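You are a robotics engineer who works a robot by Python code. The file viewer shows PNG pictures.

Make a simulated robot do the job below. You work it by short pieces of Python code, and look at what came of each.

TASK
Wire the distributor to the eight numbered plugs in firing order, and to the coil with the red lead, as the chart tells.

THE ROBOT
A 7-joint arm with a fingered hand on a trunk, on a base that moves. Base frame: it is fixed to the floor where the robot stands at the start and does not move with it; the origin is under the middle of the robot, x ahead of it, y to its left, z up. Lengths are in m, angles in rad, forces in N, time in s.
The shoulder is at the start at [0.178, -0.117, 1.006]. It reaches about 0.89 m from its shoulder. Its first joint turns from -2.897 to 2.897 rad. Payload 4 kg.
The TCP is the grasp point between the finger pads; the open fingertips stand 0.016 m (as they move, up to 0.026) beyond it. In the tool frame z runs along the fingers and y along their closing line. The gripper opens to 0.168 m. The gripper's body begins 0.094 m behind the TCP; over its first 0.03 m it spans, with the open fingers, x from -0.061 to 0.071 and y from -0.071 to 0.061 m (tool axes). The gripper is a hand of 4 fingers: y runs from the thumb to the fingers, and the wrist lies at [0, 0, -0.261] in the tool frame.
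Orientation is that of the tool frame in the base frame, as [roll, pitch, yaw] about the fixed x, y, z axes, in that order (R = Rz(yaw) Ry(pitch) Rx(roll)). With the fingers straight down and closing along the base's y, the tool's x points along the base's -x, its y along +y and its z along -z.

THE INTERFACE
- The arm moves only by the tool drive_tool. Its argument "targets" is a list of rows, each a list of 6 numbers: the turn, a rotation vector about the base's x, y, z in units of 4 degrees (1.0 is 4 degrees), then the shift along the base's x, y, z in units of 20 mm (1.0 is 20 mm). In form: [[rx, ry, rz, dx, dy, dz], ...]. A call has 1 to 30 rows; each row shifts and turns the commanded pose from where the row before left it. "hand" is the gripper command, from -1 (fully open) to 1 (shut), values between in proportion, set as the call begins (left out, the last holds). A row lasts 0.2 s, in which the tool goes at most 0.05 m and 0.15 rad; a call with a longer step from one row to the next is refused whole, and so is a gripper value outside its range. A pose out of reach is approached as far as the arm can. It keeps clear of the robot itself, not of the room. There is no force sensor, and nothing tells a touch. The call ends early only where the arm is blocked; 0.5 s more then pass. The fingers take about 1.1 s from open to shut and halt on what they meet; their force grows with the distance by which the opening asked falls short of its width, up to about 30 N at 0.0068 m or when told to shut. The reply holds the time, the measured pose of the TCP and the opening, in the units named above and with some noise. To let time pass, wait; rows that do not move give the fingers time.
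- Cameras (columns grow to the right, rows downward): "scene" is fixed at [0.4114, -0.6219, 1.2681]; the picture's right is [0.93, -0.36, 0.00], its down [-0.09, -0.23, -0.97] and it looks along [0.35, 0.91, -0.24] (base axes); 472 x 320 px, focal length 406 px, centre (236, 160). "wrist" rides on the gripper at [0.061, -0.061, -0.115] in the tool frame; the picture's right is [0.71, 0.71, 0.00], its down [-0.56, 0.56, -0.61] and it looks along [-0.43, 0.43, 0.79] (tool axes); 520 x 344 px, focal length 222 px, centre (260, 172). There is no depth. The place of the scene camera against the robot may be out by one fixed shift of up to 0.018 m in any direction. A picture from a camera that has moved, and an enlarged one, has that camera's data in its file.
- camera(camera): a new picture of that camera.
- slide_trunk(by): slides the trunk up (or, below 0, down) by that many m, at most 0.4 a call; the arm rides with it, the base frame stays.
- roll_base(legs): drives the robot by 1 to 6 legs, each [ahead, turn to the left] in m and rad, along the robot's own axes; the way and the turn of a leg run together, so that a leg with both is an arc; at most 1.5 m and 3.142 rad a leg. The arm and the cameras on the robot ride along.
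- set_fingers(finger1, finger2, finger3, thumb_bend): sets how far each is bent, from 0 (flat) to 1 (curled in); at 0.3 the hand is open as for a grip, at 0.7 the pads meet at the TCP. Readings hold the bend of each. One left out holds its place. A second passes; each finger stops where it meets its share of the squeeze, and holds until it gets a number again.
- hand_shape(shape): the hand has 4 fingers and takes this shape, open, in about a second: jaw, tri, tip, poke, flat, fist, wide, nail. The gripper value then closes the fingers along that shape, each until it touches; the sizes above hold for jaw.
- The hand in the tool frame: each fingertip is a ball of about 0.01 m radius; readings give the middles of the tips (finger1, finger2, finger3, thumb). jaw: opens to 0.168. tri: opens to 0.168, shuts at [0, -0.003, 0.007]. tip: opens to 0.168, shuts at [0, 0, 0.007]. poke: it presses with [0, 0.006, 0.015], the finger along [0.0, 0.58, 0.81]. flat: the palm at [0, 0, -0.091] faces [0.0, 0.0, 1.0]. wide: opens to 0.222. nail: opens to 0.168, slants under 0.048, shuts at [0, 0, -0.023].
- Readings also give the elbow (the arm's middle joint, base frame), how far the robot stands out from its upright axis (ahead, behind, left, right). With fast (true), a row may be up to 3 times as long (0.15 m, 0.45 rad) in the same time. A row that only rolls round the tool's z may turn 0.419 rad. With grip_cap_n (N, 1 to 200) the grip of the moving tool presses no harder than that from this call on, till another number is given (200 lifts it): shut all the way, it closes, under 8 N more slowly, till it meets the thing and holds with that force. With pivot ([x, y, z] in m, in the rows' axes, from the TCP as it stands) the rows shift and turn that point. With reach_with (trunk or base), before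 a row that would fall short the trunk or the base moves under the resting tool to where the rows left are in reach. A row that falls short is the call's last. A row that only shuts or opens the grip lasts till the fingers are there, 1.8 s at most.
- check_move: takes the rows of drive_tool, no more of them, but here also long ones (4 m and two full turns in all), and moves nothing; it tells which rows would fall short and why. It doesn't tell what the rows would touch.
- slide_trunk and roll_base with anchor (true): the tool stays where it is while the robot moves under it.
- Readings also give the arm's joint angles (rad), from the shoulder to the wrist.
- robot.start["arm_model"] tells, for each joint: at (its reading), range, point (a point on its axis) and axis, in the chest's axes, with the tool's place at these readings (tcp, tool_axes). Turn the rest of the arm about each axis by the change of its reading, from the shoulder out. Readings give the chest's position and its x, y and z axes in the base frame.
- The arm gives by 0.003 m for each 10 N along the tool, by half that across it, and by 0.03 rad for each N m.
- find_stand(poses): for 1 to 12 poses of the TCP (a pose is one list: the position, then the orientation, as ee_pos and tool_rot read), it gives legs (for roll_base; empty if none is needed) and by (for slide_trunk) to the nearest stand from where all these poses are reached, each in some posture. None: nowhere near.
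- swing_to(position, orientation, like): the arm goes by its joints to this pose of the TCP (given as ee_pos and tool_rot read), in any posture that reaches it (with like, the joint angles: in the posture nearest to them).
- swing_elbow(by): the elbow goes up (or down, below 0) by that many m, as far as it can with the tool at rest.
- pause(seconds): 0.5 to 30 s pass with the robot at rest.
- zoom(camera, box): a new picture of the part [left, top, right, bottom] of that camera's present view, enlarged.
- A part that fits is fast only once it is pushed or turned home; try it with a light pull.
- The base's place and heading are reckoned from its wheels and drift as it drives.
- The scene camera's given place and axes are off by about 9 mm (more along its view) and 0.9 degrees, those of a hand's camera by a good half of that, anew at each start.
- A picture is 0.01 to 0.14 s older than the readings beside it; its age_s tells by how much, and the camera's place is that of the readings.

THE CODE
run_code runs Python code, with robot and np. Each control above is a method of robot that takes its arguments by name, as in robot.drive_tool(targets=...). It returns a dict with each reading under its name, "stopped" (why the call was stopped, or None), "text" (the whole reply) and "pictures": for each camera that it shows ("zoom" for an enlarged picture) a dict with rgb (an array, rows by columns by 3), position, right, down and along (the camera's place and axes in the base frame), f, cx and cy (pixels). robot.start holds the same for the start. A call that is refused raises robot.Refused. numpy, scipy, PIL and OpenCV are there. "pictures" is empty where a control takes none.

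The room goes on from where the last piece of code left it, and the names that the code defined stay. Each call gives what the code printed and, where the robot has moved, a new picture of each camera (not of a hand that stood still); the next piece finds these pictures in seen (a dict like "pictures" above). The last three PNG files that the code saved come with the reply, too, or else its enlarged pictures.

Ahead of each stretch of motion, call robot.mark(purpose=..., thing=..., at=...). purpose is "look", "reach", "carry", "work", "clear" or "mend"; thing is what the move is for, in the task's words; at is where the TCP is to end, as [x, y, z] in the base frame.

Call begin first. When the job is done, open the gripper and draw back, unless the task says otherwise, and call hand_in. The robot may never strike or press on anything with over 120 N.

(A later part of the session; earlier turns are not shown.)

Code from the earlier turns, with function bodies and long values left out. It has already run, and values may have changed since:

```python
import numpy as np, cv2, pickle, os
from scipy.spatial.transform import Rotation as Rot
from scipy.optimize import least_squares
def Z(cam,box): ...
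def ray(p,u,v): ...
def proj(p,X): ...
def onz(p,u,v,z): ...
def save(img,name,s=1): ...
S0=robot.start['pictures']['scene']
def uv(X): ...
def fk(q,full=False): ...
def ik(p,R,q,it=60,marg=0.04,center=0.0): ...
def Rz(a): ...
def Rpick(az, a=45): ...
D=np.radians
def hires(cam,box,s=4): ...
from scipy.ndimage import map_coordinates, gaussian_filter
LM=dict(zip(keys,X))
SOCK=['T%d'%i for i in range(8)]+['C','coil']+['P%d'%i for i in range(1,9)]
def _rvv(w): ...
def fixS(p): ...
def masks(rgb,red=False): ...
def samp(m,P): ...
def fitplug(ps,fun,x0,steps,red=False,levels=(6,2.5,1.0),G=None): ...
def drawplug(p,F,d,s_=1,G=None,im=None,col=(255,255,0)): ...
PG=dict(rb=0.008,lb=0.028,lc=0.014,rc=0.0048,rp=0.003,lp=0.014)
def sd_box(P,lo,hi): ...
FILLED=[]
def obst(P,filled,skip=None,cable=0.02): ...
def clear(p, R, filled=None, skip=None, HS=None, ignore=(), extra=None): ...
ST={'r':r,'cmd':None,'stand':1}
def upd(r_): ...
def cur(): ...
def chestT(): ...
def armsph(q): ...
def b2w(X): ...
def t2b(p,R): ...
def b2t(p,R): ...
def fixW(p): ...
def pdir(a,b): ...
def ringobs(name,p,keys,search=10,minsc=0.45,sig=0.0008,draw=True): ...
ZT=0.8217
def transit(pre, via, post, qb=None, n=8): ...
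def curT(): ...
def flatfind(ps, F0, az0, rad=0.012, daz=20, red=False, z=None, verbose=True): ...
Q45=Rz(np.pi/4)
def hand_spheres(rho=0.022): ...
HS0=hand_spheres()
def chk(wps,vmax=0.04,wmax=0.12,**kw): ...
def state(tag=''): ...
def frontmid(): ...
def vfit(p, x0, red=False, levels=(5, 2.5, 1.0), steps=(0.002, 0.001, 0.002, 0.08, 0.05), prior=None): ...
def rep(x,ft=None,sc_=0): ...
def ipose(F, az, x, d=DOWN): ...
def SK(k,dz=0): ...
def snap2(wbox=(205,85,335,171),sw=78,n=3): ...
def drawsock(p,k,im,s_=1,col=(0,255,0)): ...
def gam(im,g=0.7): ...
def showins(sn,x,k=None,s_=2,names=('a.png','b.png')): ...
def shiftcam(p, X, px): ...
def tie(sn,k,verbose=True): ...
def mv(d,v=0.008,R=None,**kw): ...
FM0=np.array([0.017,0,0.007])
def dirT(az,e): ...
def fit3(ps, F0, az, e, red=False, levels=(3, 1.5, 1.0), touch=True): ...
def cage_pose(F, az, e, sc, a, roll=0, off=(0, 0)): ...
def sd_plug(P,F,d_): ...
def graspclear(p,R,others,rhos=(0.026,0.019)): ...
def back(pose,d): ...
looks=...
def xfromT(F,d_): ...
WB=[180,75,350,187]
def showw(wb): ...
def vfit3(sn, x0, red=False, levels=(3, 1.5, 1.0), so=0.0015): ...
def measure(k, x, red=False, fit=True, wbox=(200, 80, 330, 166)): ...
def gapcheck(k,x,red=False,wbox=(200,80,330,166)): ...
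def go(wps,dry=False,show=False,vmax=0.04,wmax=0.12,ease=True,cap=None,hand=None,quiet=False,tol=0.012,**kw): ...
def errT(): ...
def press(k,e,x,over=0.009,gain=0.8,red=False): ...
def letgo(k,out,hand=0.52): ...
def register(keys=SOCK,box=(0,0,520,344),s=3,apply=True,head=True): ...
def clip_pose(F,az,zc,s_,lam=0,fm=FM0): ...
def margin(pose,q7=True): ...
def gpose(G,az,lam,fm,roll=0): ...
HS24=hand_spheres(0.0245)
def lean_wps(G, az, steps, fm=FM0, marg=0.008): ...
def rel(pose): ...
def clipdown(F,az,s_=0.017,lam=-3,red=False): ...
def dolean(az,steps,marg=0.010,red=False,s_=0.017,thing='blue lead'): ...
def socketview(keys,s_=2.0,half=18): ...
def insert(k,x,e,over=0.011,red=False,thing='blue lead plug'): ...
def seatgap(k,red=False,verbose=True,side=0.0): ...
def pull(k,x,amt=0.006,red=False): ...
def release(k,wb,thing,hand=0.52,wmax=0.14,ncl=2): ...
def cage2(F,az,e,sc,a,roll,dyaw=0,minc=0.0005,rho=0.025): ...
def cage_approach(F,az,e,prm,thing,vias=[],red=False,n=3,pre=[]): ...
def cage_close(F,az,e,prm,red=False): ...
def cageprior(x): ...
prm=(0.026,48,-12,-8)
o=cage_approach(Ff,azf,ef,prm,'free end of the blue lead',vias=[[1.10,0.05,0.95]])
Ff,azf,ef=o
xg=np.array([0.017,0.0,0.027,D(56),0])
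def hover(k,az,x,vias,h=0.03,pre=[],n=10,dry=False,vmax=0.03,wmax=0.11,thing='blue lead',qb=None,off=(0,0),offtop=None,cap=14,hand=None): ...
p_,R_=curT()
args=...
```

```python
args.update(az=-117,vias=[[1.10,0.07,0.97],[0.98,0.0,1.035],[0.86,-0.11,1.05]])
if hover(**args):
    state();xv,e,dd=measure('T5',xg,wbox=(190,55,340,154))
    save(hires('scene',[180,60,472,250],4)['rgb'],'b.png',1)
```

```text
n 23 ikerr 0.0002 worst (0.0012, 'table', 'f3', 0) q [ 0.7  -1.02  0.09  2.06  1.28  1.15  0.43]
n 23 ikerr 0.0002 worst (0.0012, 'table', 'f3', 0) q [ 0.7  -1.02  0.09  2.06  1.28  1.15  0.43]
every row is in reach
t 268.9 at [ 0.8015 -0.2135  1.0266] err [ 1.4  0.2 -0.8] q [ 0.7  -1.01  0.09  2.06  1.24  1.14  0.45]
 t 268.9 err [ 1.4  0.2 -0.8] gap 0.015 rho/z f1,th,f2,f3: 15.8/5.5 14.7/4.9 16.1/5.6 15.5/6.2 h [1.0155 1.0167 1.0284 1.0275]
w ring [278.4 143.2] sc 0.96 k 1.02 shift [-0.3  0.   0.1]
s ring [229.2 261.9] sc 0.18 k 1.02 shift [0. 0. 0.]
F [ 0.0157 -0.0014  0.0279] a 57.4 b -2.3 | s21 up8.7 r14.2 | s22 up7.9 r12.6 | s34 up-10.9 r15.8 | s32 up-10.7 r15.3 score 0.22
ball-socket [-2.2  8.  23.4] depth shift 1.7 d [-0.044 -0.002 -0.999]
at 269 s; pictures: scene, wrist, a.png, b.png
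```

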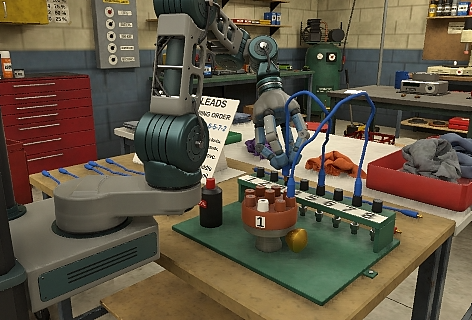

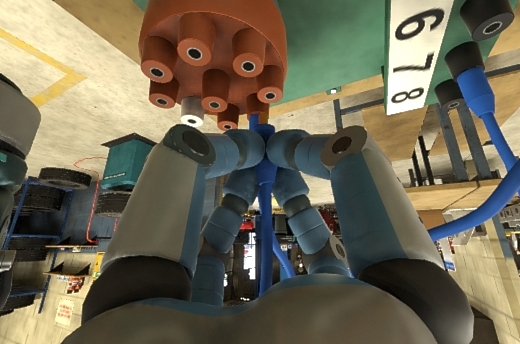

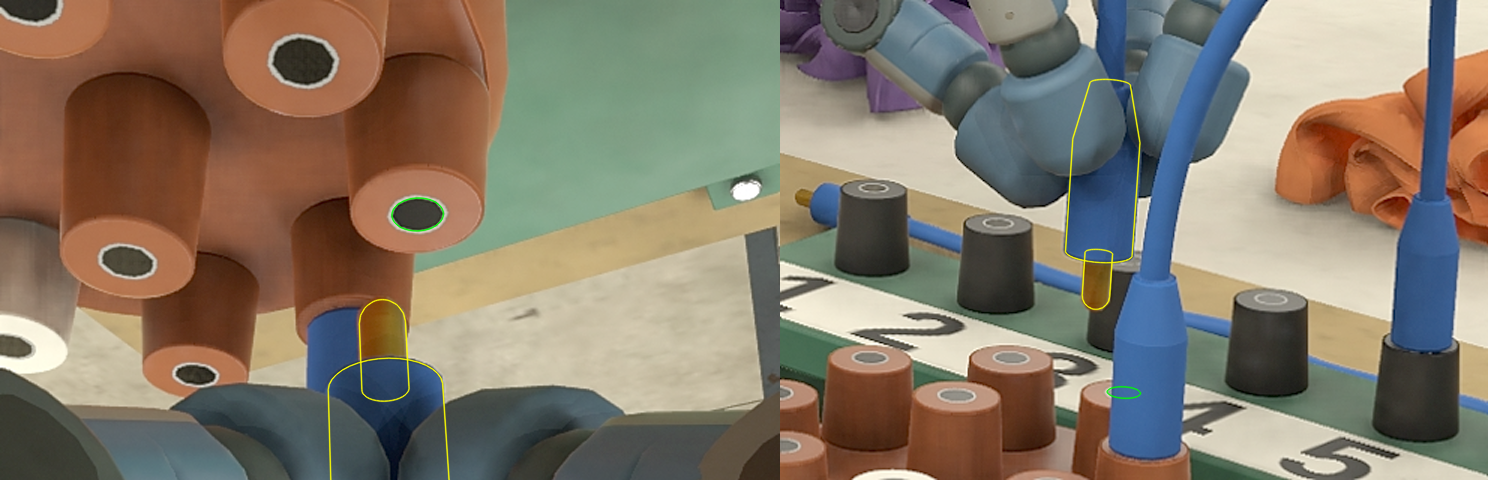

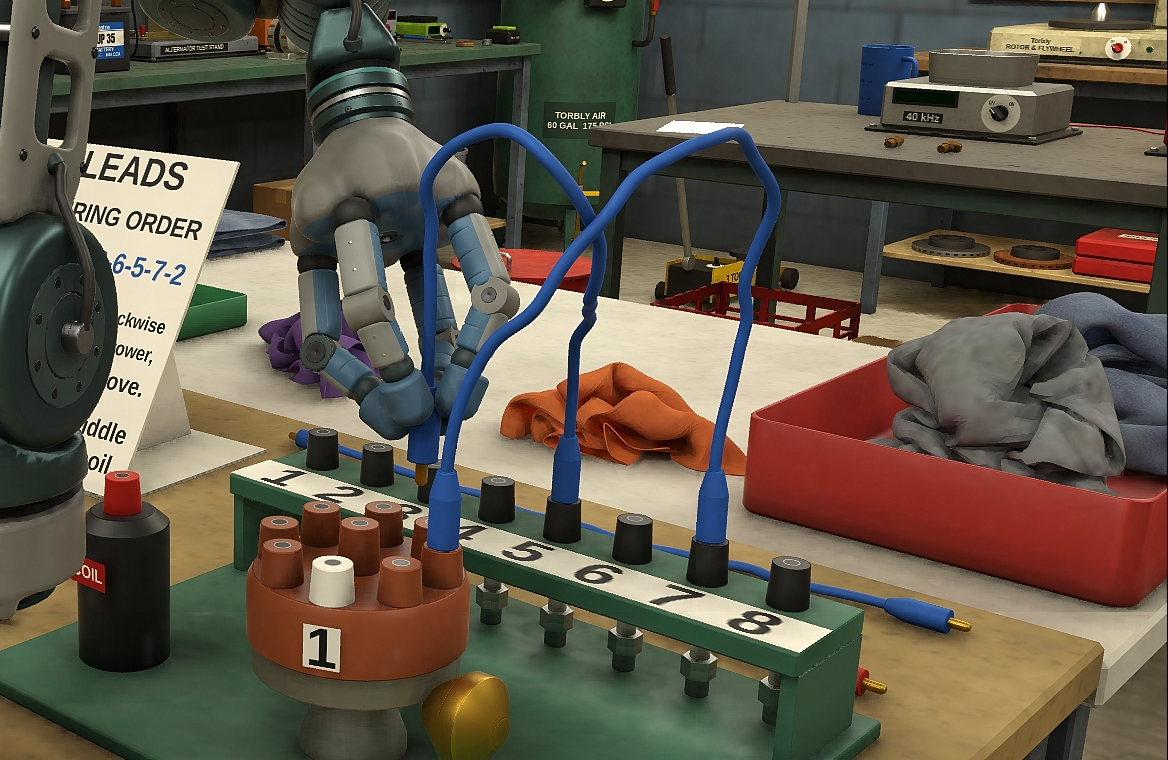

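```python
def camfix(box=(110,0,420,140),keys=None,verbose=True):
    p=hires('wrist',box,4);keys=[k for k in (keys or SOCK) if k not in FILLED and k!='T0'];got,im=ringobs(None,p,keys,search=4,minsc=0.55);pf=fixW(p);R0=np.stack([pf['right'],pf['down'],pf['along']],1)
    if len(got)<2: print('few rings',list(got));return None
    c0=np.mean([LM[j] for j in got],0)
    def cam(o):
        q=dict(pf);Q=_rvv(o[3:]);q['position']=c0+Q@(pf['position']-c0)+o[:3];q['right'],q['down'],q['along']=(Q@R0).T;return q
    def f(o):
        q=cam(o);return np.r_[np.ravel([(proj(q,LM[j])-got[j][0])/q['f']*((LM[j]-q['position'])@q['along'])/0.00015 for j in got]),o[:3]/0.003,o[3:]/0.004]
    o=least_squares(f,np.zeros(6),x_scale=0.001,loss='soft_l1',f_scale=2).x;r=f(o)[:-6]*0.15
    if verbose: print('rings',list(got),'shift',np.round(uv(o[:3])*1000,1),'rot',np.round(o[3:],4),'rms mm %.2f'%np.sqrt((r**2).mean()))
    Q=_rvv(o[3:]);return lambda X:c0+Q@(X-c0)+o[:3],Q
def measure2(k,x,red=False,scene=True,wbox=(200,80,330,166),keys=None):
    sn=snap2(wbox=wbox,n=1);cf=camfix(keys=keys);hp,hR=sn['hp'];w=dict(sn['w'])
    if cf:
        T_,Q=cf;hp,hR=T_(hp),Q@hR;w['position']=T_(w['position'])
        for n_ in ('right','down','along'): w[n_]=Q@w[n_]
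    Rv=hR@Q45.T;pics=[w]+([sn['s']] if scene else []);x0=np.array(x);rw=Rv.T@(hp+Rv@x0[:3]-w['position']);rw/=np.linalg.norm(rw)
    def fun(y):
        dx=y[:3]-x0[:3];pen=0.002*((dx/0.0015)**2).sum()+0.002*(((y[3:]-x0[3:])/0.06)**2).sum()+(0 if scene else 0.05*((dx@rw)/0.0005)**2)
        return hp+Rv@y[:3],Rv@pdir(y[3],y[4]),None,pen*(1 if scene else 2)
    y,sc_=fitplug(pics,fun,x0,(.001,.001,.001,.05,.04),red=red,levels=(2.5,1.2));rep(y,sn['ft'],sc_);F,d=fun(y)[:2];e=uv(F+0.0107*d-LM[k]);print('ball-socket',np.round(e*1000,1),'d',np.round(uv(d),3));ims=[]
    for p in (w,sn['s']):
        im=drawplug(p,F,d,1.5,im=gam(cv2.resize(p['rgb'],None,fx=1.5,fy=1.5,interpolation=cv2.INTER_CUBIC)));ims.append(drawsock(p,k,im,1.5)[:480])
    save(np.hstack(ims),'a.png',1);return y,e,uv(d)
xv,e,dd=measure2('T5',xv);xv,e,dd=measure2('T5',xv)
```

```text
rings ['T1', 'T2', 'T3', 'T4', 'T5', 'T7', 'C'] shift [-0.1  0.5  0.5] rot [-0.0006  0.0015  0.0012] rms mm 0.01
F [ 0.0149 -0.0014  0.0299] a 56.6 b -2.8 | s23 up10.8 r15.4 | s23 up10.0 r14.2 | s35 up-8.6 r14.0 | s33 up-8.4 r14.1 score 0.24
ball-socket [-2.2  8.3 23.5] d [-0.046  0.016 -0.999]
rings ['T1', 'T2', 'T3', 'T4', 'T5', 'T7', 'C'] shift [-0.1  0.5  0.5] rot [-0.0006  0.0015  0.0013] rms mm 0.01
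F [ 0.0147 -0.0014  0.03  ] a 57.4 b -2.1 | s23 up10.7 r15.5 | s23 up9.9 r14.0 | s35 up-8.9 r14.5 | s33 up-8.7 r14.0 score 0.24
ball-socket [-2.2  7.9 23.5] d [-0.043 -0.002 -0.999]
at 269 s; pictures: a.png
```

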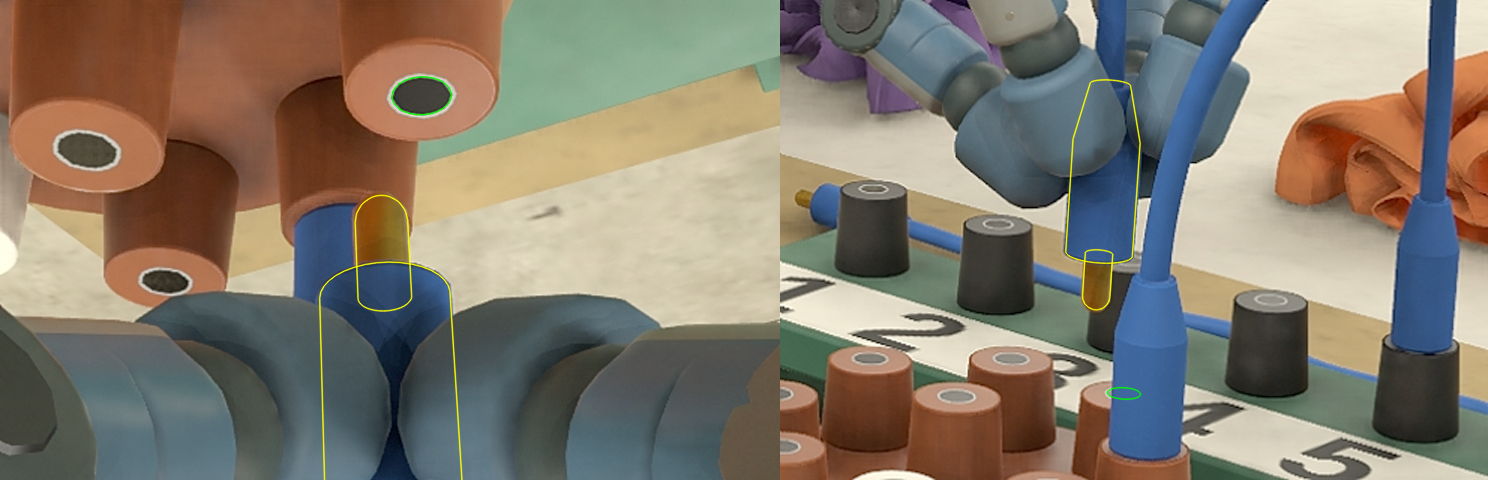

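```python
PG['rb']=0.0082
def insert(k,x,e,over=0.010,red=False,thing='blue lead plug',scene=True,keys=None,lim=0.0022):
    p_,R_=curT();robot.mark(purpose='work',thing=thing+' into '+k,at=[float(v) for v in t2b(p_-e-[0,0,0.0107],R_)[0]])
    dz=e[2]-0.007
    go([t2b(p_+[-0.85*e[0],-0.85*e[1],-0.45*dz],R_)+(0.008,),t2b(p_+[-e[0],-e[1],-dz],R_)+(0.008,)]);x,e,dd=measure2(k,x,red=red,scene=scene,keys=keys)
    if np.hypot(e[0],e[1])>lim: print('NOT LINED UP');return x,e,False
    im=press(k,e,x,over=over,red=red);save(im,'b.png',1);seatgap(k,red);return x,e,True
xv,e,ok=insert('T5',xv,e,scene=False,over=0.009)
```

```text
t 270.4 at [ 0.8032 -0.2202  1.0103] err [ 0.9  1.5 -0.6] q [ 0.74 -1.02  0.11  2.1   1.14  1.11  0.54]
rings ['T1', 'T2', 'T3', 'T4', 'T5', 'C'] shift [ 2.6 -0.9  1.3] rot [-0.0003  0.0009  0.0013] rms mm 0.02
F [ 0.0146 -0.0015  0.0299] a 55.9 b -3.1 | s23 up10.1 r14.4 | s23 up10.5 r14.6 | s35 up-7.9 r13.5 | s32 up-6.8 r12.7 score 0.14
ball-socket [-1.4  0.6  7.8] d [-0.046  0.028 -0.999]
t 271.9 at [ 0.8045 -0.2211  0.9905] err [1.1 1.1 7.1] q [ 0.75 -1.03  0.14  2.13  1.03  1.07  0.68]
 t 271.9 err [1.1 1.1 7.1] gap 0.0157 rho/z f1,th,f2,f3: 12.7/4.8 13.9/4.9 16.1/5.6 16.2/6.4 h [0.9815 0.9809 0.9924 0.9916]
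face-socket if no slip [-1.2  0.3 -2.2]
T5 gap mm -3.0 level 1.00
at 272 s; pictures: scene, wrist, a.png, b.png
```

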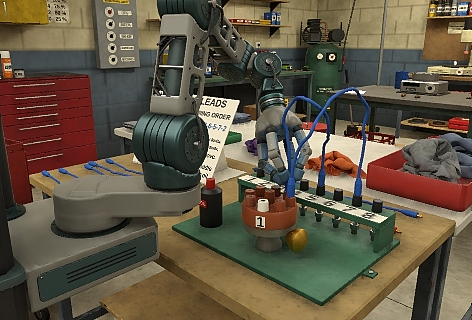

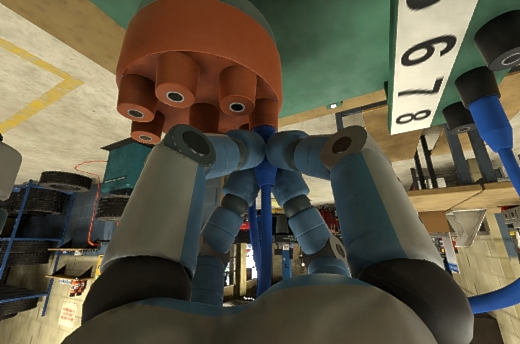

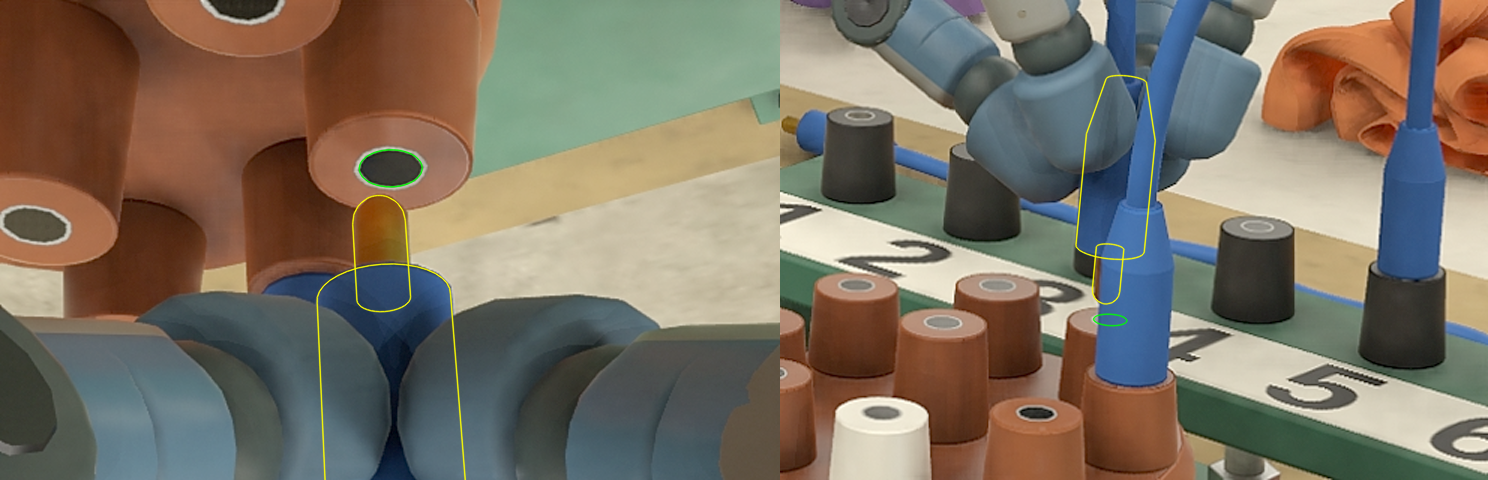

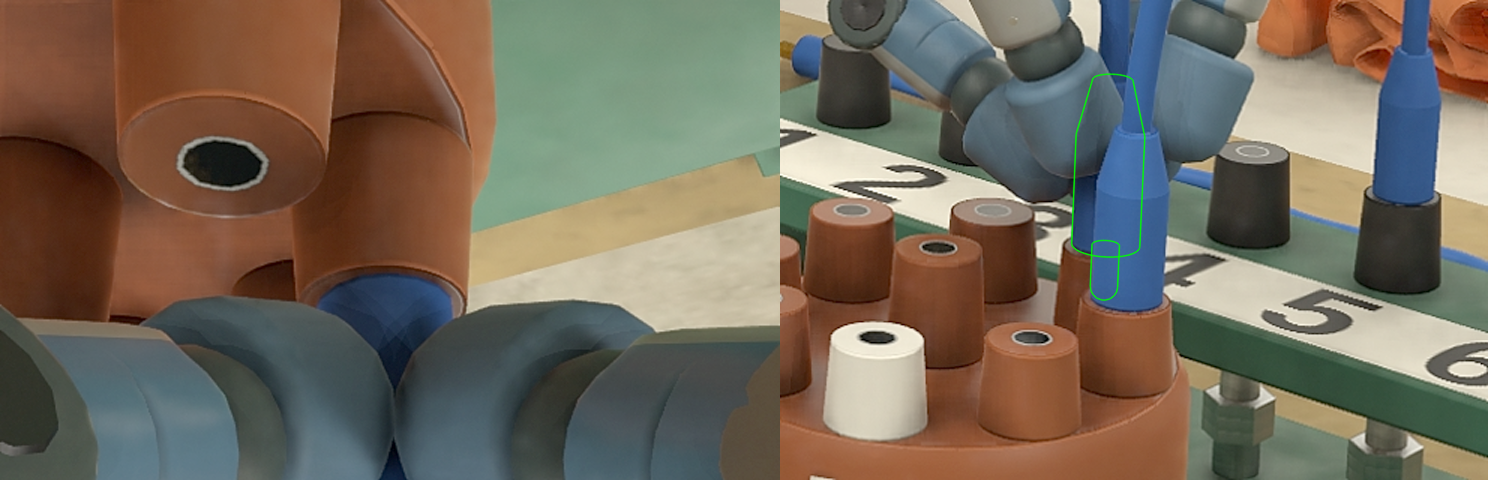

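```python
def gapW(k,red=False,keys=None):
    sn=snap2(wbox=(222,100,309,158),n=1);cf=camfix(keys=[j for j in (keys or SOCK) if j!=k],verbose=False);p=dict(sn['w'])
    if cf:
        T_,Q=cf;p['position']=T_(p['position'])
        for n_ in ('right','down','along'): p[n_]=Q@p[n_]
    b,g=masks(p['rgb'],red);b=gaussian_filter(b,0.8);t=np.linspace(-0.3,0.3,7);tow=p['position']-LM[k];a0=np.arctan2(tow[1],tow[0]);zz_=np.arange(-0.003,0.012,0.0001)
    E=LM[k]+0.0082*np.c_[np.cos(a0+t),np.sin(a0+t),0*t];prof=np.array([samp(b,proj(p,E+[0,0,z])).mean() for z in zz_]);i=np.argmax(prof>0.5*prof.max())
    print(k,'gap (hand camera) mm %.1f level %.2f'%(zz_[i]*1000,prof.max()),'tied' if cf else 'untied');return zz_[i]
g=gapW('T5');seatgap('T5',side=-1.0)
if g<0.0008:
    save(pull('T5',xv),'a.png',1);gapW('T5');seatgap('T5',side=-1.0)
```

```text
T5 gap (hand camera) mm -0.4 level 0.98 tied
T5 gap mm 0.5 level 0.77
t 272.8 at [ 0.8043 -0.2215  0.9916] err [ 1.   0.7 -4.9] q [ 0.75 -1.02  0.13  2.13  1.04  1.08  0.64]
 t 272.8 err [ 1.   0.7 -4.9] gap 0.0147 rho/z f1,th,f2,f3: 13.5/6.1 15.2/6.2 16.1/5.6 16.2/6.4 h [0.9813 0.9806 0.9933 0.9928]
face-socket if no slip [-1.4  0.4 -1.4]
T5 gap (hand camera) mm -0.2 level 0.94 tied
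T5 gap mm 0.7 level 0.71
at 273 s; pictures: scene, wrist, a.png
```

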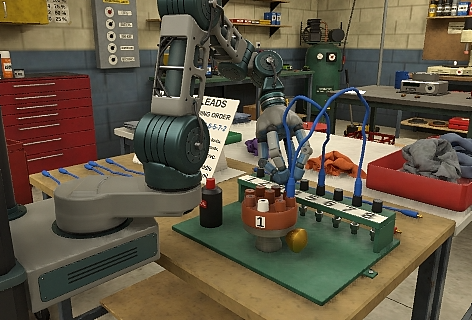

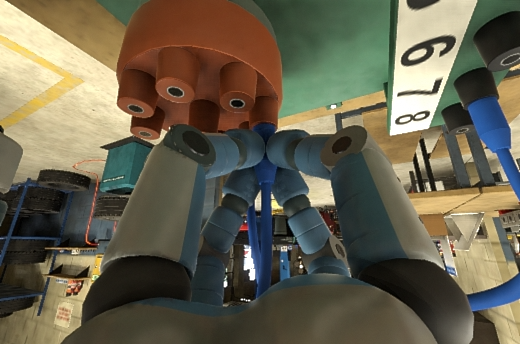

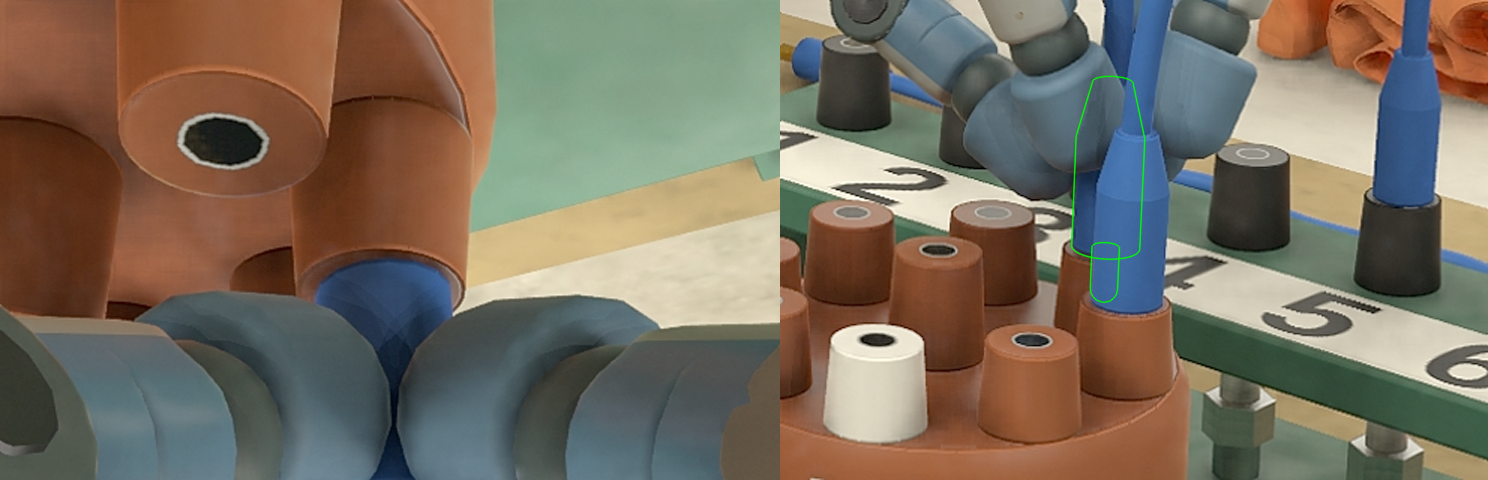

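```python
RM0=np.array([-0.0157,0,0.007])
F7=np.array([1.169,0.21,ZT+0.008]);az7=D(90)
def rear_pose(F,az,zc,s_,lam,roll,dy,rm=RM0):
    G=np.array([F[0],F[1],zc])-s_*dirT(az,0);Rv=Rot.from_rotvec(dirT(az+D(dy),0)*D(roll)).as_matrix()@Rpick(az+D(dy),lam);return G-Rv@rm,Rv@Q45
dn=rear_pose(F7,az7,0.832,0.019,26,-4,-8);print(margin(dn),clear(*dn,HS=HS24,ignore=('table',)))
hv=back(dn,0.05);p_,R_=curT()
pre=[(p_-0.03*R_[:,2]+[0,0,0.004],R_,0.02),(p_-0.05*R_[:,2]+[0,0.03,0.005],R_,0.03)]
wb=transit(pre,[[0.95,-0.03,1.03],[1.10,0.09,0.96]],[hv],n=7);go(wb+[t2b(*dn)],dry=True,show=True,wmax=0.14)
if chk(wb+[t2b(*dn)],wmax=0.14):
    release('T5',wb,'blue lead behind the rail',hand=0.6);state()
    pw=fixW(hires('wrist',[100,0,420,260],4));save(pw['rgb'],'a.png',0.8)
    save(hires('scene',[180,60,472,250],4)['rgb'],'b.png',1)
```

```text
(np.float64(0.6812483287374286), array([-0.    , -0.0638,  1.2201,  0.7162, -0.7295,  0.8983,  1.6285])) (-0.0054, 'chart', 'th')
0 [ 0.74 -1.02  0.13  2.12  1.07  1.09  0.62] 0.0002 (0.0059, 'plugT6', 'f3')
4 [ 0.56 -0.98  0.12  1.96  1.42  1.22  0.35] 0.0 (0.0659, 'T3', 'th')
8 [ 0.59 -1.03  0.21  1.67  0.82  1.28  0.76] 0.0 (0.0827, 'P1', 'th')
12 [ 0.6  -0.91  0.56  1.26  0.09  1.24  1.23] 0.0 (0.0565, 'chart', 'cam')
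16 [ 0.3  -0.43  0.99  0.84 -0.65  1.06  1.67] 0.0002 (0.0007, 'chart', 'cam')
19 [ 0.1  -0.2   1.27  0.63 -0.75  0.92  1.69] 0.0 (-0.0042, 'chart', 'th')
n 19 ikerr 0.0002 worst (-0.0052, 'chart', 'th', 18) q [ 0.1  -0.2   1.27  0.63 -0.75  0.92  1.69]
n 19 ikerr 0.0002 worst (-0.0052, 'chart', 'th', 18) q [ 0.1  -0.2   1.27  0.63 -0.75  0.92  1.69]
every row is in reach
t 277.9 at [1.1638 0.1813 0.8898] err [ 0.4  0.5 -0.2] q [ 0.09 -0.13  1.14  0.72 -0.81  0.96  1.71]
 t 277.9 err [ 0.4  0.5 -0.2] gap 0.034 rho/z f1,th,f2,f3: 26.3/6.0 25.5/7.1 25.8/6.6 27.3/6.7 h [0.8938 0.89   0.8773 0.874 ]
at 278 s; pictures: scene, wrist, a.png, b.png
```

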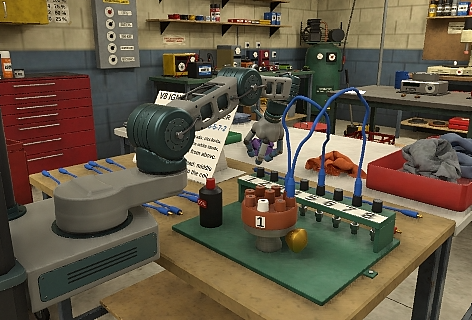

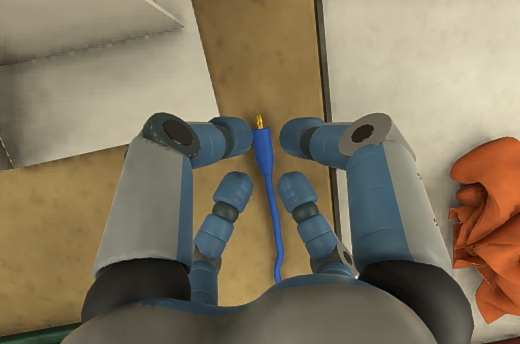

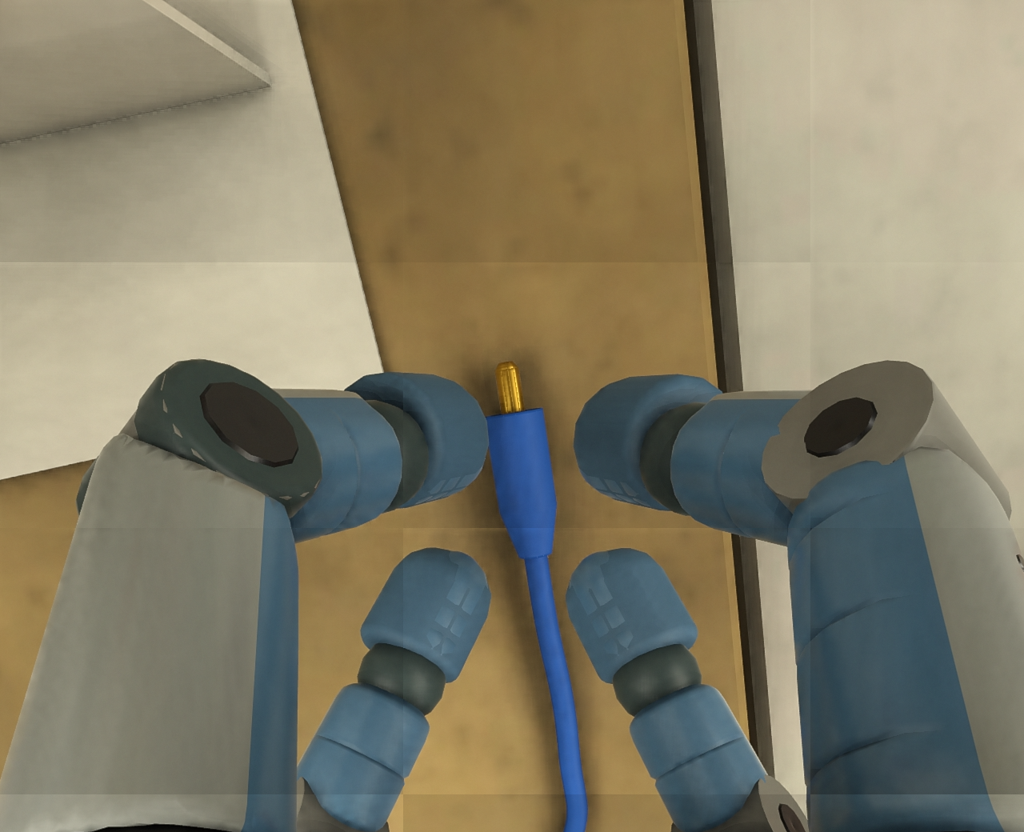

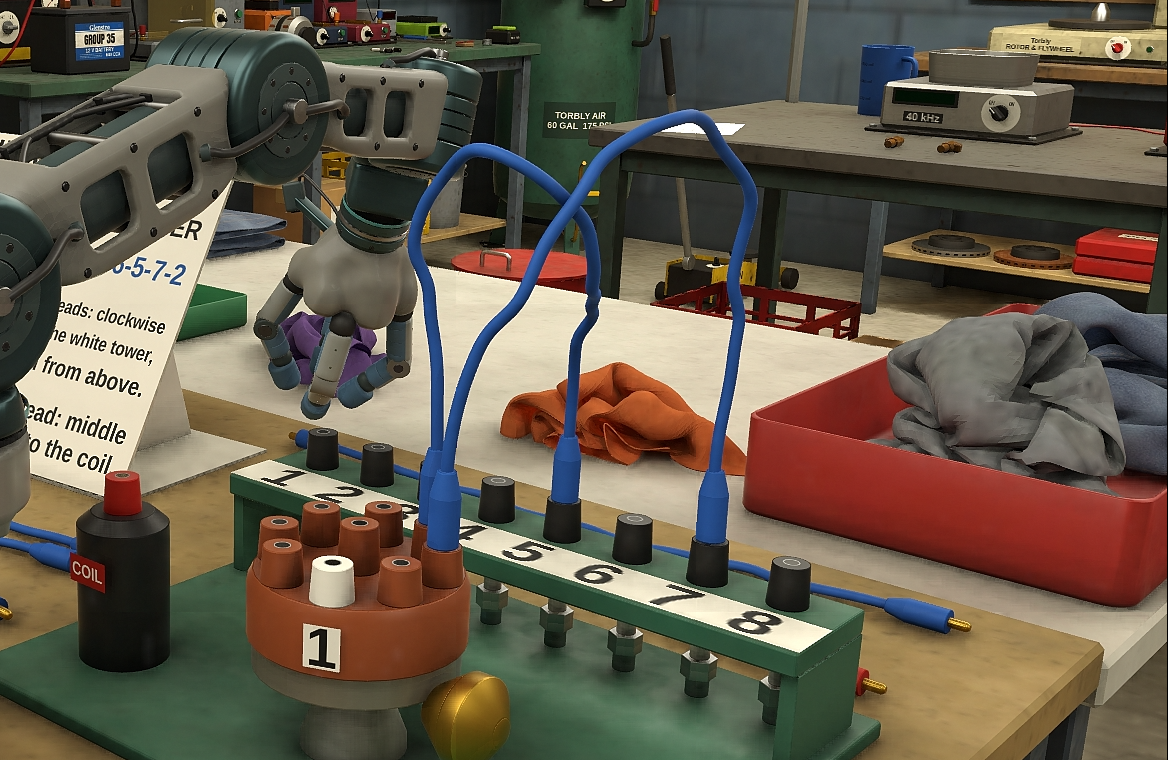

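```python
pw,ps=looks(F7-[0,0.012,0]);F7,az7,im,_=flatfind([pw],F7,D(90),rad=0.008);save(im,'a.png',1.5)
pf=fixW(robot.camera(camera='wrist')['pictures']['wrist'])
for nm,px in (('prop foot',(184,26)),('prop base edge',(100,44)),('base back',(195,10)),('base back',(219,115)),('base side',(5,169)),('base side',(128,144))): print(nm,np.round(uv(onz(pf,*px,ZT+0.003)),3))
o,d_=ray(fixS(S0),239.5,100.5);o,d_=uv(o),uv(d_)
for v_ in (0.19,0.2,0.21): print('top corner',np.round(o+d_*(v_-o[1])/d_[1],3))
for lam,roll,dy in ((0,-8,0),(4,-8,-5)):
    ps_=rear_pose(F7,az7,0.832,0.016,lam,roll,dy,rm=FM0);m=margin(ps_)
    if m: 
        P,r_=armsph(m[1]);C_,r2,tag=HS24;P=np.vstack([P,C_@ps_[1].T+ps_[0]]);r_=np.r_[r_,r2];tc=o+d_*(0.2-o[1])/d_[1]
        E=np.array([tc+t*(np.array([0.927,0.2,0.82])-tc) for t in np.linspace(0,1,30)]+[tc+[0,t,0] for t in np.linspace(0,0.2,20)]);print(lam,roll,np.round(m[1],2),(np.linalg.norm(P[:,None]-E,axis=2)-r_[:,None]).min())
    else: print(lam,roll,None)
```

```text
plug at 1.1681 0.2082 az 90.6 score 0.57
prop foot [1.118 0.3   0.825]
prop base edge [1.047 0.296 0.825]
base back [1.129 0.311 0.825]
base back [1.133 0.226 0.825]
base side [0.937 0.207 0.825]
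base side [1.048 0.212 0.825]
top corner [1.07  0.19  1.091]
top corner [1.08  0.2   1.089]
top corner [1.09  0.21  1.087]
0 -8 [-0.4   0.2   1.14  0.79  0.06  1.08  0.93] -0.015783817829201276
4 -8 [-0.4   0.25  1.1   0.86 -0.07  1.03  1.08] -0.003329614661641965
at 278 s; pictures: a.png
```

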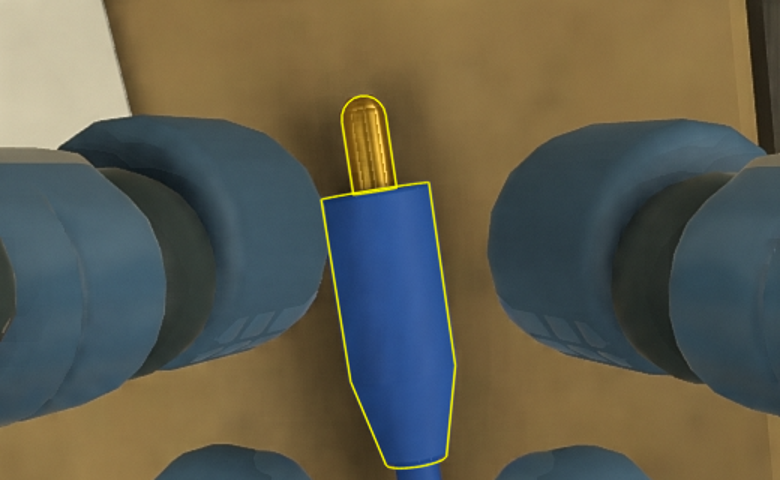

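```python
def chartd(P):
    # distance to the chart as it stands now: sloping face, prop and base plate
    Q=(P-[0.937,0.205,0.822])@Rz(D(2.6));t=np.array([0.158,0,0.265]);L=np.linalg.norm(t);t/=L;n=np.array([-t[2],0,t[0]])
    face=sd_box(np.c_[Q@t,Q[:,1],Q@n],[0,0,-0.004],[L,0.44,0.004]);prop=np.maximum(sd_box(Q,[0,0.085,0],[0.185,0.36,0.26]),Q@n)
    return np.minimum.reduce([face,prop,sd_box(Q,[0,0,-0.01],[0.197,0.44,0.004])])
_obst0=obst
def obst(P,filled,skip=None,cable=0.02):
    o=_obst0(P,filled,skip,cable);o['chart']=chartd(P);return o
def armsph(q):
    _,_,pts,_=fk(q,True);c_,Rc=chestT();pts=pts@Rc.T+c_
    P=np.vstack([np.linspace(pts[2],pts[3],6),np.linspace(pts[3],pts[4],6),np.linspace(pts[4],pts[6],5)]);return uv(b2w(P)),np.r_[np.full(6,0.065),np.full(6,0.06),np.full(5,0.072)]
def simpath(pp,RR,q=None,show=True,**kw):
    q=np.array(ST['r']['joint angles']) if q is None else q;c_,Rc=chestT();worst=(9,);emax=0;wc=(9,);wt=9
    for i,(p,R) in enumerate(zip(pp,RR)):
        q,e=ik(Rc.T@(p-c_),Rc.T@R,q,marg=0.01);emax=max(emax,e);ex=armsph(q);pt_,Rt=b2t(p,R);cl=clear(pt_,Rt,extra=ex,ignore=('table','chart'),**kw)
        P=np.vstack([HS0[0]@Rt.T+pt_,ex[0]]);r_=np.r_[HS0[1],ex[1]];dc=chartd(P)-r_;wt=min(wt,(P[:,2]-r_).min()-ZT)
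        if dc.min()<wc[0]: wc=(round(float(dc.min()),3),'arm' if dc.argmin()>=len(HS0[1]) else str(HS0[2][dc.argmin()]),i)
        if cl[0]<worst[0]: worst=cl+(i,)
        if show and (i%4==0 or i==len(pp)-1 or e>1e-3): print(i,np.round(q,2),round(e,4),cl)
    ST['chart']=wc[0];print('n',len(pp)-1,'ikerr',round(emax,4),'worst',worst,'chart',wc,'table %.3f'%wt,'q',np.round(q,2));return q
# how near did the earlier lean come, by this model, to the chart's old place?
qold=np.array([0.15,-0.62,1.26,1.16,1.32,0.35,-2.56]);P,r_=armsph(qold);print('old lean',(chartd(P+[0.025,0.015,0])-r_).min())
rm=np.array([-0.0157,0,0.007])
seq=[rear_pose(F7,az7,0.846,0.018,26,-4,-8),rear_pose(F7,az7,0.8305,0.018,26,-4,-8),rear_pose(F7+[-0.004,-0.04,0],az7,0.8325,0.018,26,-4,-6),rear_pose(F7+[-0.045,-0.085,0],az7,0.8325,0.018,22,-2,-2)]
off=cur()[0]-ST['cmd'][0];off[2]=0
wb=[(t2b(*s)[0]-off,t2b(*s)[1],v) for s,v in zip(seq,(0.02,0.006,0.015,0.02))]
go(wb,dry=True)
if chk(wb) and ST['chart']>0.015:
    robot.mark(purpose='carry',thing='blue lead, slid out from beside the chart',at=[float(v) for v in wb[-1][0]])
    go(wb[:1],hand=0.69,cap=14);state();go(wb[1:]);state();save(Z('wrist',[180,110,350,222])['rgb'],'a.png',1.5)
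```

```text
old lean -0.05139147552022197
n 12 ikerr 0.0002 worst (0.0765, 'board', 'f3', 12) chart (0.018, 'th', 6) table -0.002 q [ 0.32 -0.35  1.05  1.02 -0.65  0.91  1.4 ]
n 12 ikerr 0.0002 worst (0.0765, 'board', 'f3', 12) chart (0.018, 'th', 6) table -0.002 q [ 0.32 -0.35  1.05  1.02 -0.65  0.91  1.4 ]
every row is in reach
t 279.0 at [1.1704 0.202  0.8578] err [ 1.9  1.2 -1.3] q [ 0.02 -0.08  1.24  0.62 -0.8   0.95  1.7 ]
 t 279.0 err [ 1.9  1.2 -1.3] gap 0.0273 rho/z f1,th,f2,f3: 17.5/5.1 21.4/5.3 18.8/4.7 18.9/5.6 h [0.8593 0.8585 0.849  0.846 ]
t 281.5 at [1.1236 0.1172 0.8449] err [0.8 0.6 0. ] q [ 0.32 -0.36  1.06  1.   -0.66  0.92  1.41]
 t 281.5 err [0.8 0.6 0. ] gap 0.0268 rho/z f1,th,f2,f3: 21.9/6.6 23.0/6.7 21.8/7.3 23.4/6.4 h [0.8452 0.844  0.8327 0.8322]
at 282 s; pictures: scene, wrist, a.png
```

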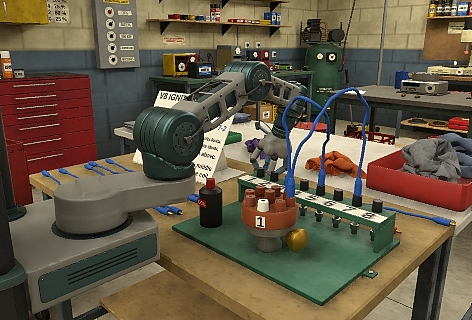

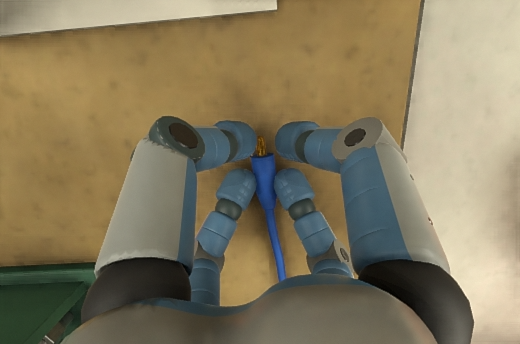

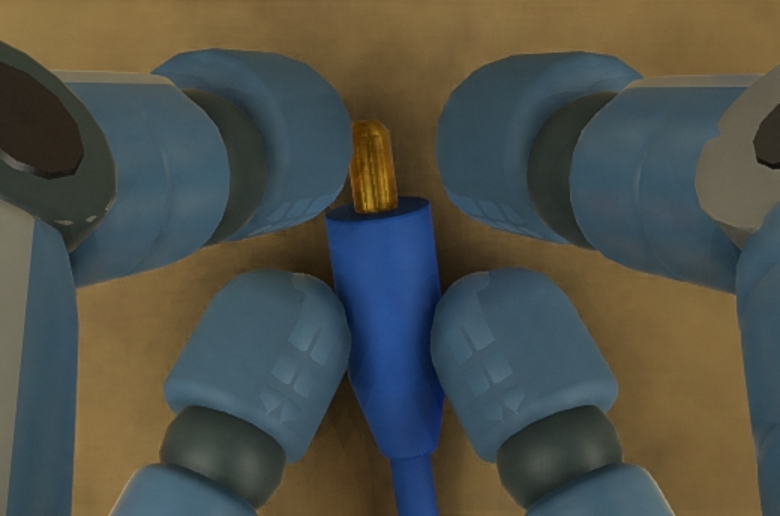

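```python
pw=fixW(Z('wrist',[190,115,340,214]));Fb,azb,im,_=flatfind([pw],[1.124,0.124],D(93),rad=0.006)
hv=clip_pose(Fb,azb,0.853,0.013,-3);dn=clip_pose(Fb,azb,0.828,0.013,-3);G_=dn[0]+dn[1]@Q45.T@FM0
STEPS=((5,-4,0.0,0,0),(16,-10,0.001,-0.002,-2),(32,-16,0.003,-0.005,-5),(47,-18,0.006,-0.008,-8),(64,-18,0.01,-0.012,-10))
p_,R_=curT();w0=[t2b(p_+[0,0,0.014],R_)+(0.015,),t2b(*hv)+(0.02,)]
wl=lean_wps(G_,azb,STEPS,marg=0.01);go(w0+[t2b(*dn)]+wl,dry=True,show=True,wmax=0.1)
if chk(w0+[t2b(*dn)]+wl,wmax=0.1) and ST['chart']>0.015:
    robot.mark(purpose='reach',thing='blue lead plug',at=[float(v) for v in t2b(*dn)[0]])
    upd(robot.drive_tool(targets=[[0,0,0,0,0,0]],hand=0.6));go(w0[:1],quiet=True);go(w0[1:],hand=0.705,wmax=0.09);state()
```

```text
plug at 1.1226 0.1237 az 96.4 score 0.37
0 [ 0.33 -0.37  1.05  1.01 -0.65  0.91  1.4 ] 0.0 (0.0765, 'board', 'f3')
4 [ 0.3  -0.46  1.02  0.93 -0.35  1.13  1.21] 0.0 (0.0932, 'board', 'f3')
8 [ 0.37 -0.61  1.04  0.94 -0.09  1.11  1.02] 0.0001 (0.0853, 'board', 'f3')
12 [ 0.63 -0.73  0.94  1.19 -0.49  0.69  1.22] 0.0 (0.0696, 'board', 'f3')
16 [ 0.76 -0.7   1.04  1.25 -0.84  0.36  1.22] 0.0 (0.0471, 'P2', 'arm')
20 [ 0.71 -0.51  1.29  1.05 -1.21  0.23  1.23] 0.0 (-0.0122, 'plugP5', 'arm')
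n 20 ikerr 0.0002 worst (-0.0122, 'plugP5', 'arm', 20) chart (0.043, 'arm', 6) table -0.003 q [ 0.71 -0.51  1.29  1.05 -1.21  0.23  1.23]
n 20 ikerr 0.0002 worst (-0.0122, 'plugP5', 'arm', 20) chart (0.043, 'arm', 6) table -0.003 q [ 0.71 -0.51  1.29  1.05 -1.21  0.23  1.23]
every row is in reach
t 285.1 at [1.1279 0.0949 0.8585] err [ 2.1  0.6 -2.4] q [ 0.27 -0.57  1.09  0.8   0.15  1.25  0.83]
 t 285.1 err [ 2.1  0.6 -2.4] gap 0.0253 rho/z f1,th,f2,f3: 22.2/7.2 21.9/7.3 20.5/6.2 22.1/6.2 h [0.8506 0.8504 0.8531 0.853 ]
at 285 s; pictures: scene, wrist, 881_zoom.png
```

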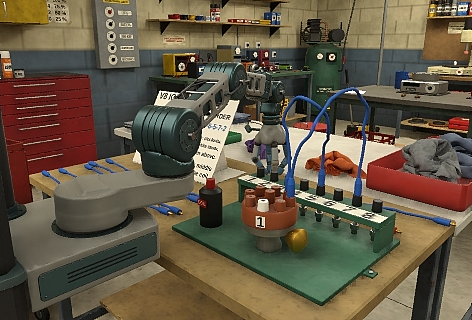

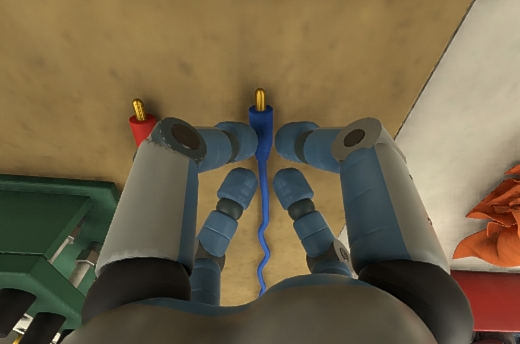

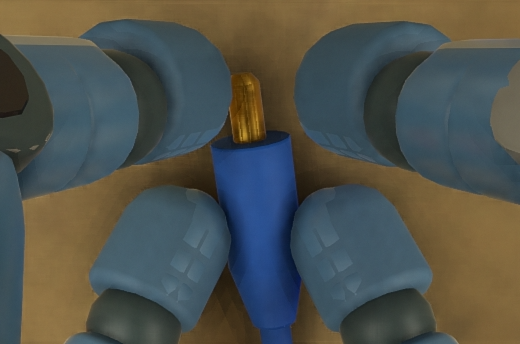

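```python
def clipdown(F,az,s_=0.013,lam=-3,red=False,zend=0.8275,rad=0.004):
    pw,ps=looks(F-0.012*dirT(az,0));F,az,im,sc_=flatfind([pw],F,az,rad=rad,daz=6,red=red);fm=frontmid()
    off=cur()[0]-ST['cmd'][0];off[2]=np.clip(off[2],-0.001,0.001)
    ps_=[t2b(*clip_pose(F,az,z,s_,lam,fm)) for z in (0.841,zend)]
    go([(ps_[0][0]-off,ps_[0][1],0.012),(ps_[1][0]-off,ps_[1][1],0.005)]);state()
    w=fixW(Z('wrist',WB));x,im2=vfit(w,xfromT(F,dirT(az,0)),red=red,levels=(2.5,1.0));save(np.hstack([im,im2[:320]]),'b.png',1.5);return F,az,x,fm
def dolean(az,steps,marg=0.010,red=False,s_=0.013,thing='blue lead',minc=0.0,dry=False):
    fm=frontmid();p_,R_=curT();G=p_+R_@Q45.T@fm;wl=lean_wps(G,az,steps,fm,marg)
    go(wl,dry=True,wmax=0.1)
    if not chk(wl,wmax=0.1) or dry or ST['chart']<0.015: return None
    robot.mark(purpose='carry',thing=thing,at=[float(v) for v in wl[-1][0]]);go(wl,wmax=0.1);state()
    a0=D(steps[-1][0]-28);w=fixW(Z('wrist',WB));x,im=vfit(w,np.r_[frontmid()+s_*pdir(a0,0),a0,0],red=red);save(im,'a.png',1.5);return x
Fb,azb,xv,fm=clipdown(Fb,azb)
STEPS=((5,-4,0.0,0,0),(16,-10,0.004,-0.001,-2),(32,-15,0.014,-0.001,-4),(47,-17,0.028,0,-6),(63,-17,0.04,0.001,-7))
dolean(azb,STEPS,dry=True)
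```

```text
plug at 1.1217 0.1236 az 97.7 score 0.42
t 286.2 at [1.1261 0.0975 0.8409] err [2.8 2.2 4.4] q [ 0.29 -0.59  1.11  0.83  0.13  1.2   0.84]
 t 286.2 err [2.8 2.2 4.4] gap 0.0256 rho/z f1,th,f2,f3: 21.8/6.2 21.7/5.9 20.5/6.2 22.1/6.2 h [0.8341 0.8342 0.8355 0.8354]
F [ 0.0276 -0.0005  0.0128] a 0.1 b -0.5 | s12 up6.6 r17.0 | s12 up6.9 r16.8 | s42 up6.5 r16.0 | s43 up6.5 r16.7 score 0.39
n 14 ikerr 0.0001 worst (0.0166, 'plugP5', 'arm', 14) chart (0.038, 'arm', 0) table -0.003 q [ 0.57 -0.39  1.38  0.85 -1.26  0.32  1.33]
n 14 ikerr 0.0001 worst (0.0166, 'plugP5', 'arm', 14) chart (0.038, 'arm', 0) table -0.003 q [ 0.57 -0.39  1.38  0.85 -1.26  0.32  1.33]
every row is in reach
at 286 s; pictures: scene, wrist, b.png
```

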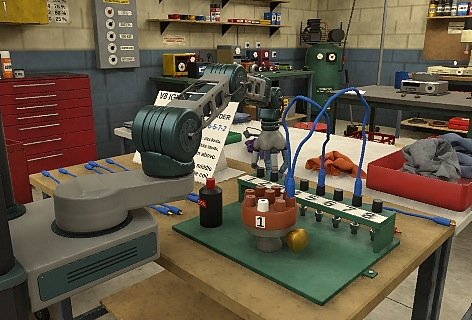

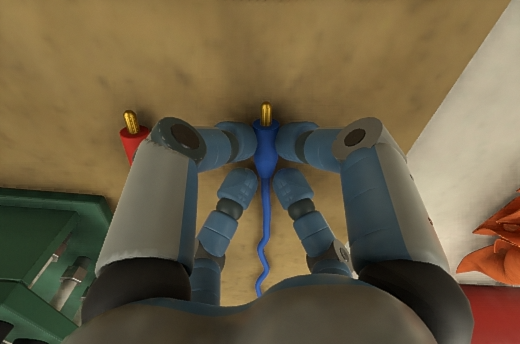

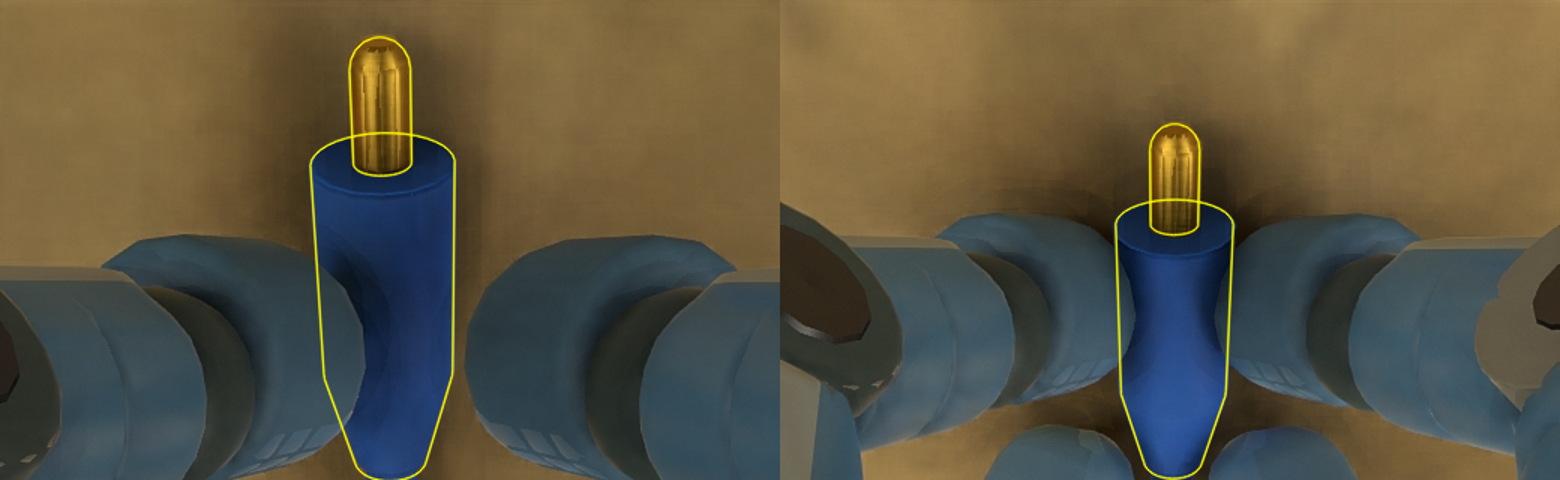

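```python
mv([0,0,-0.005],v=0.004);state();w=fixW(Z('wrist',WB));xv,im2=vfit(w,xv,levels=(2.5,1.0));save(im2,'a.png',1.5)
```

```text
t 287.1 at [1.125  0.0957 0.8381] err [1.7 0.4 6.6] q [ 0.29 -0.59  1.12  0.83  0.12  1.19  0.85]
 t 287.1 err [1.7 0.4 6.6] gap 0.0251 rho/z f1,th,f2,f3: 22.0/7.7 21.8/7.1 20.5/6.2 22.1/6.2 h [0.8299 0.8303 0.8326 0.8324]
F [ 0.0278 -0.0003  0.0106] a 0.7 b -0.7 | s13 up2.7 r16.0 | s12 up3.3 r15.6 | s43 up3.9 r14.8 | s43 up3.9 r16.1 score 0.40
at 287 s; pictures: scene, wrist, a.png
```

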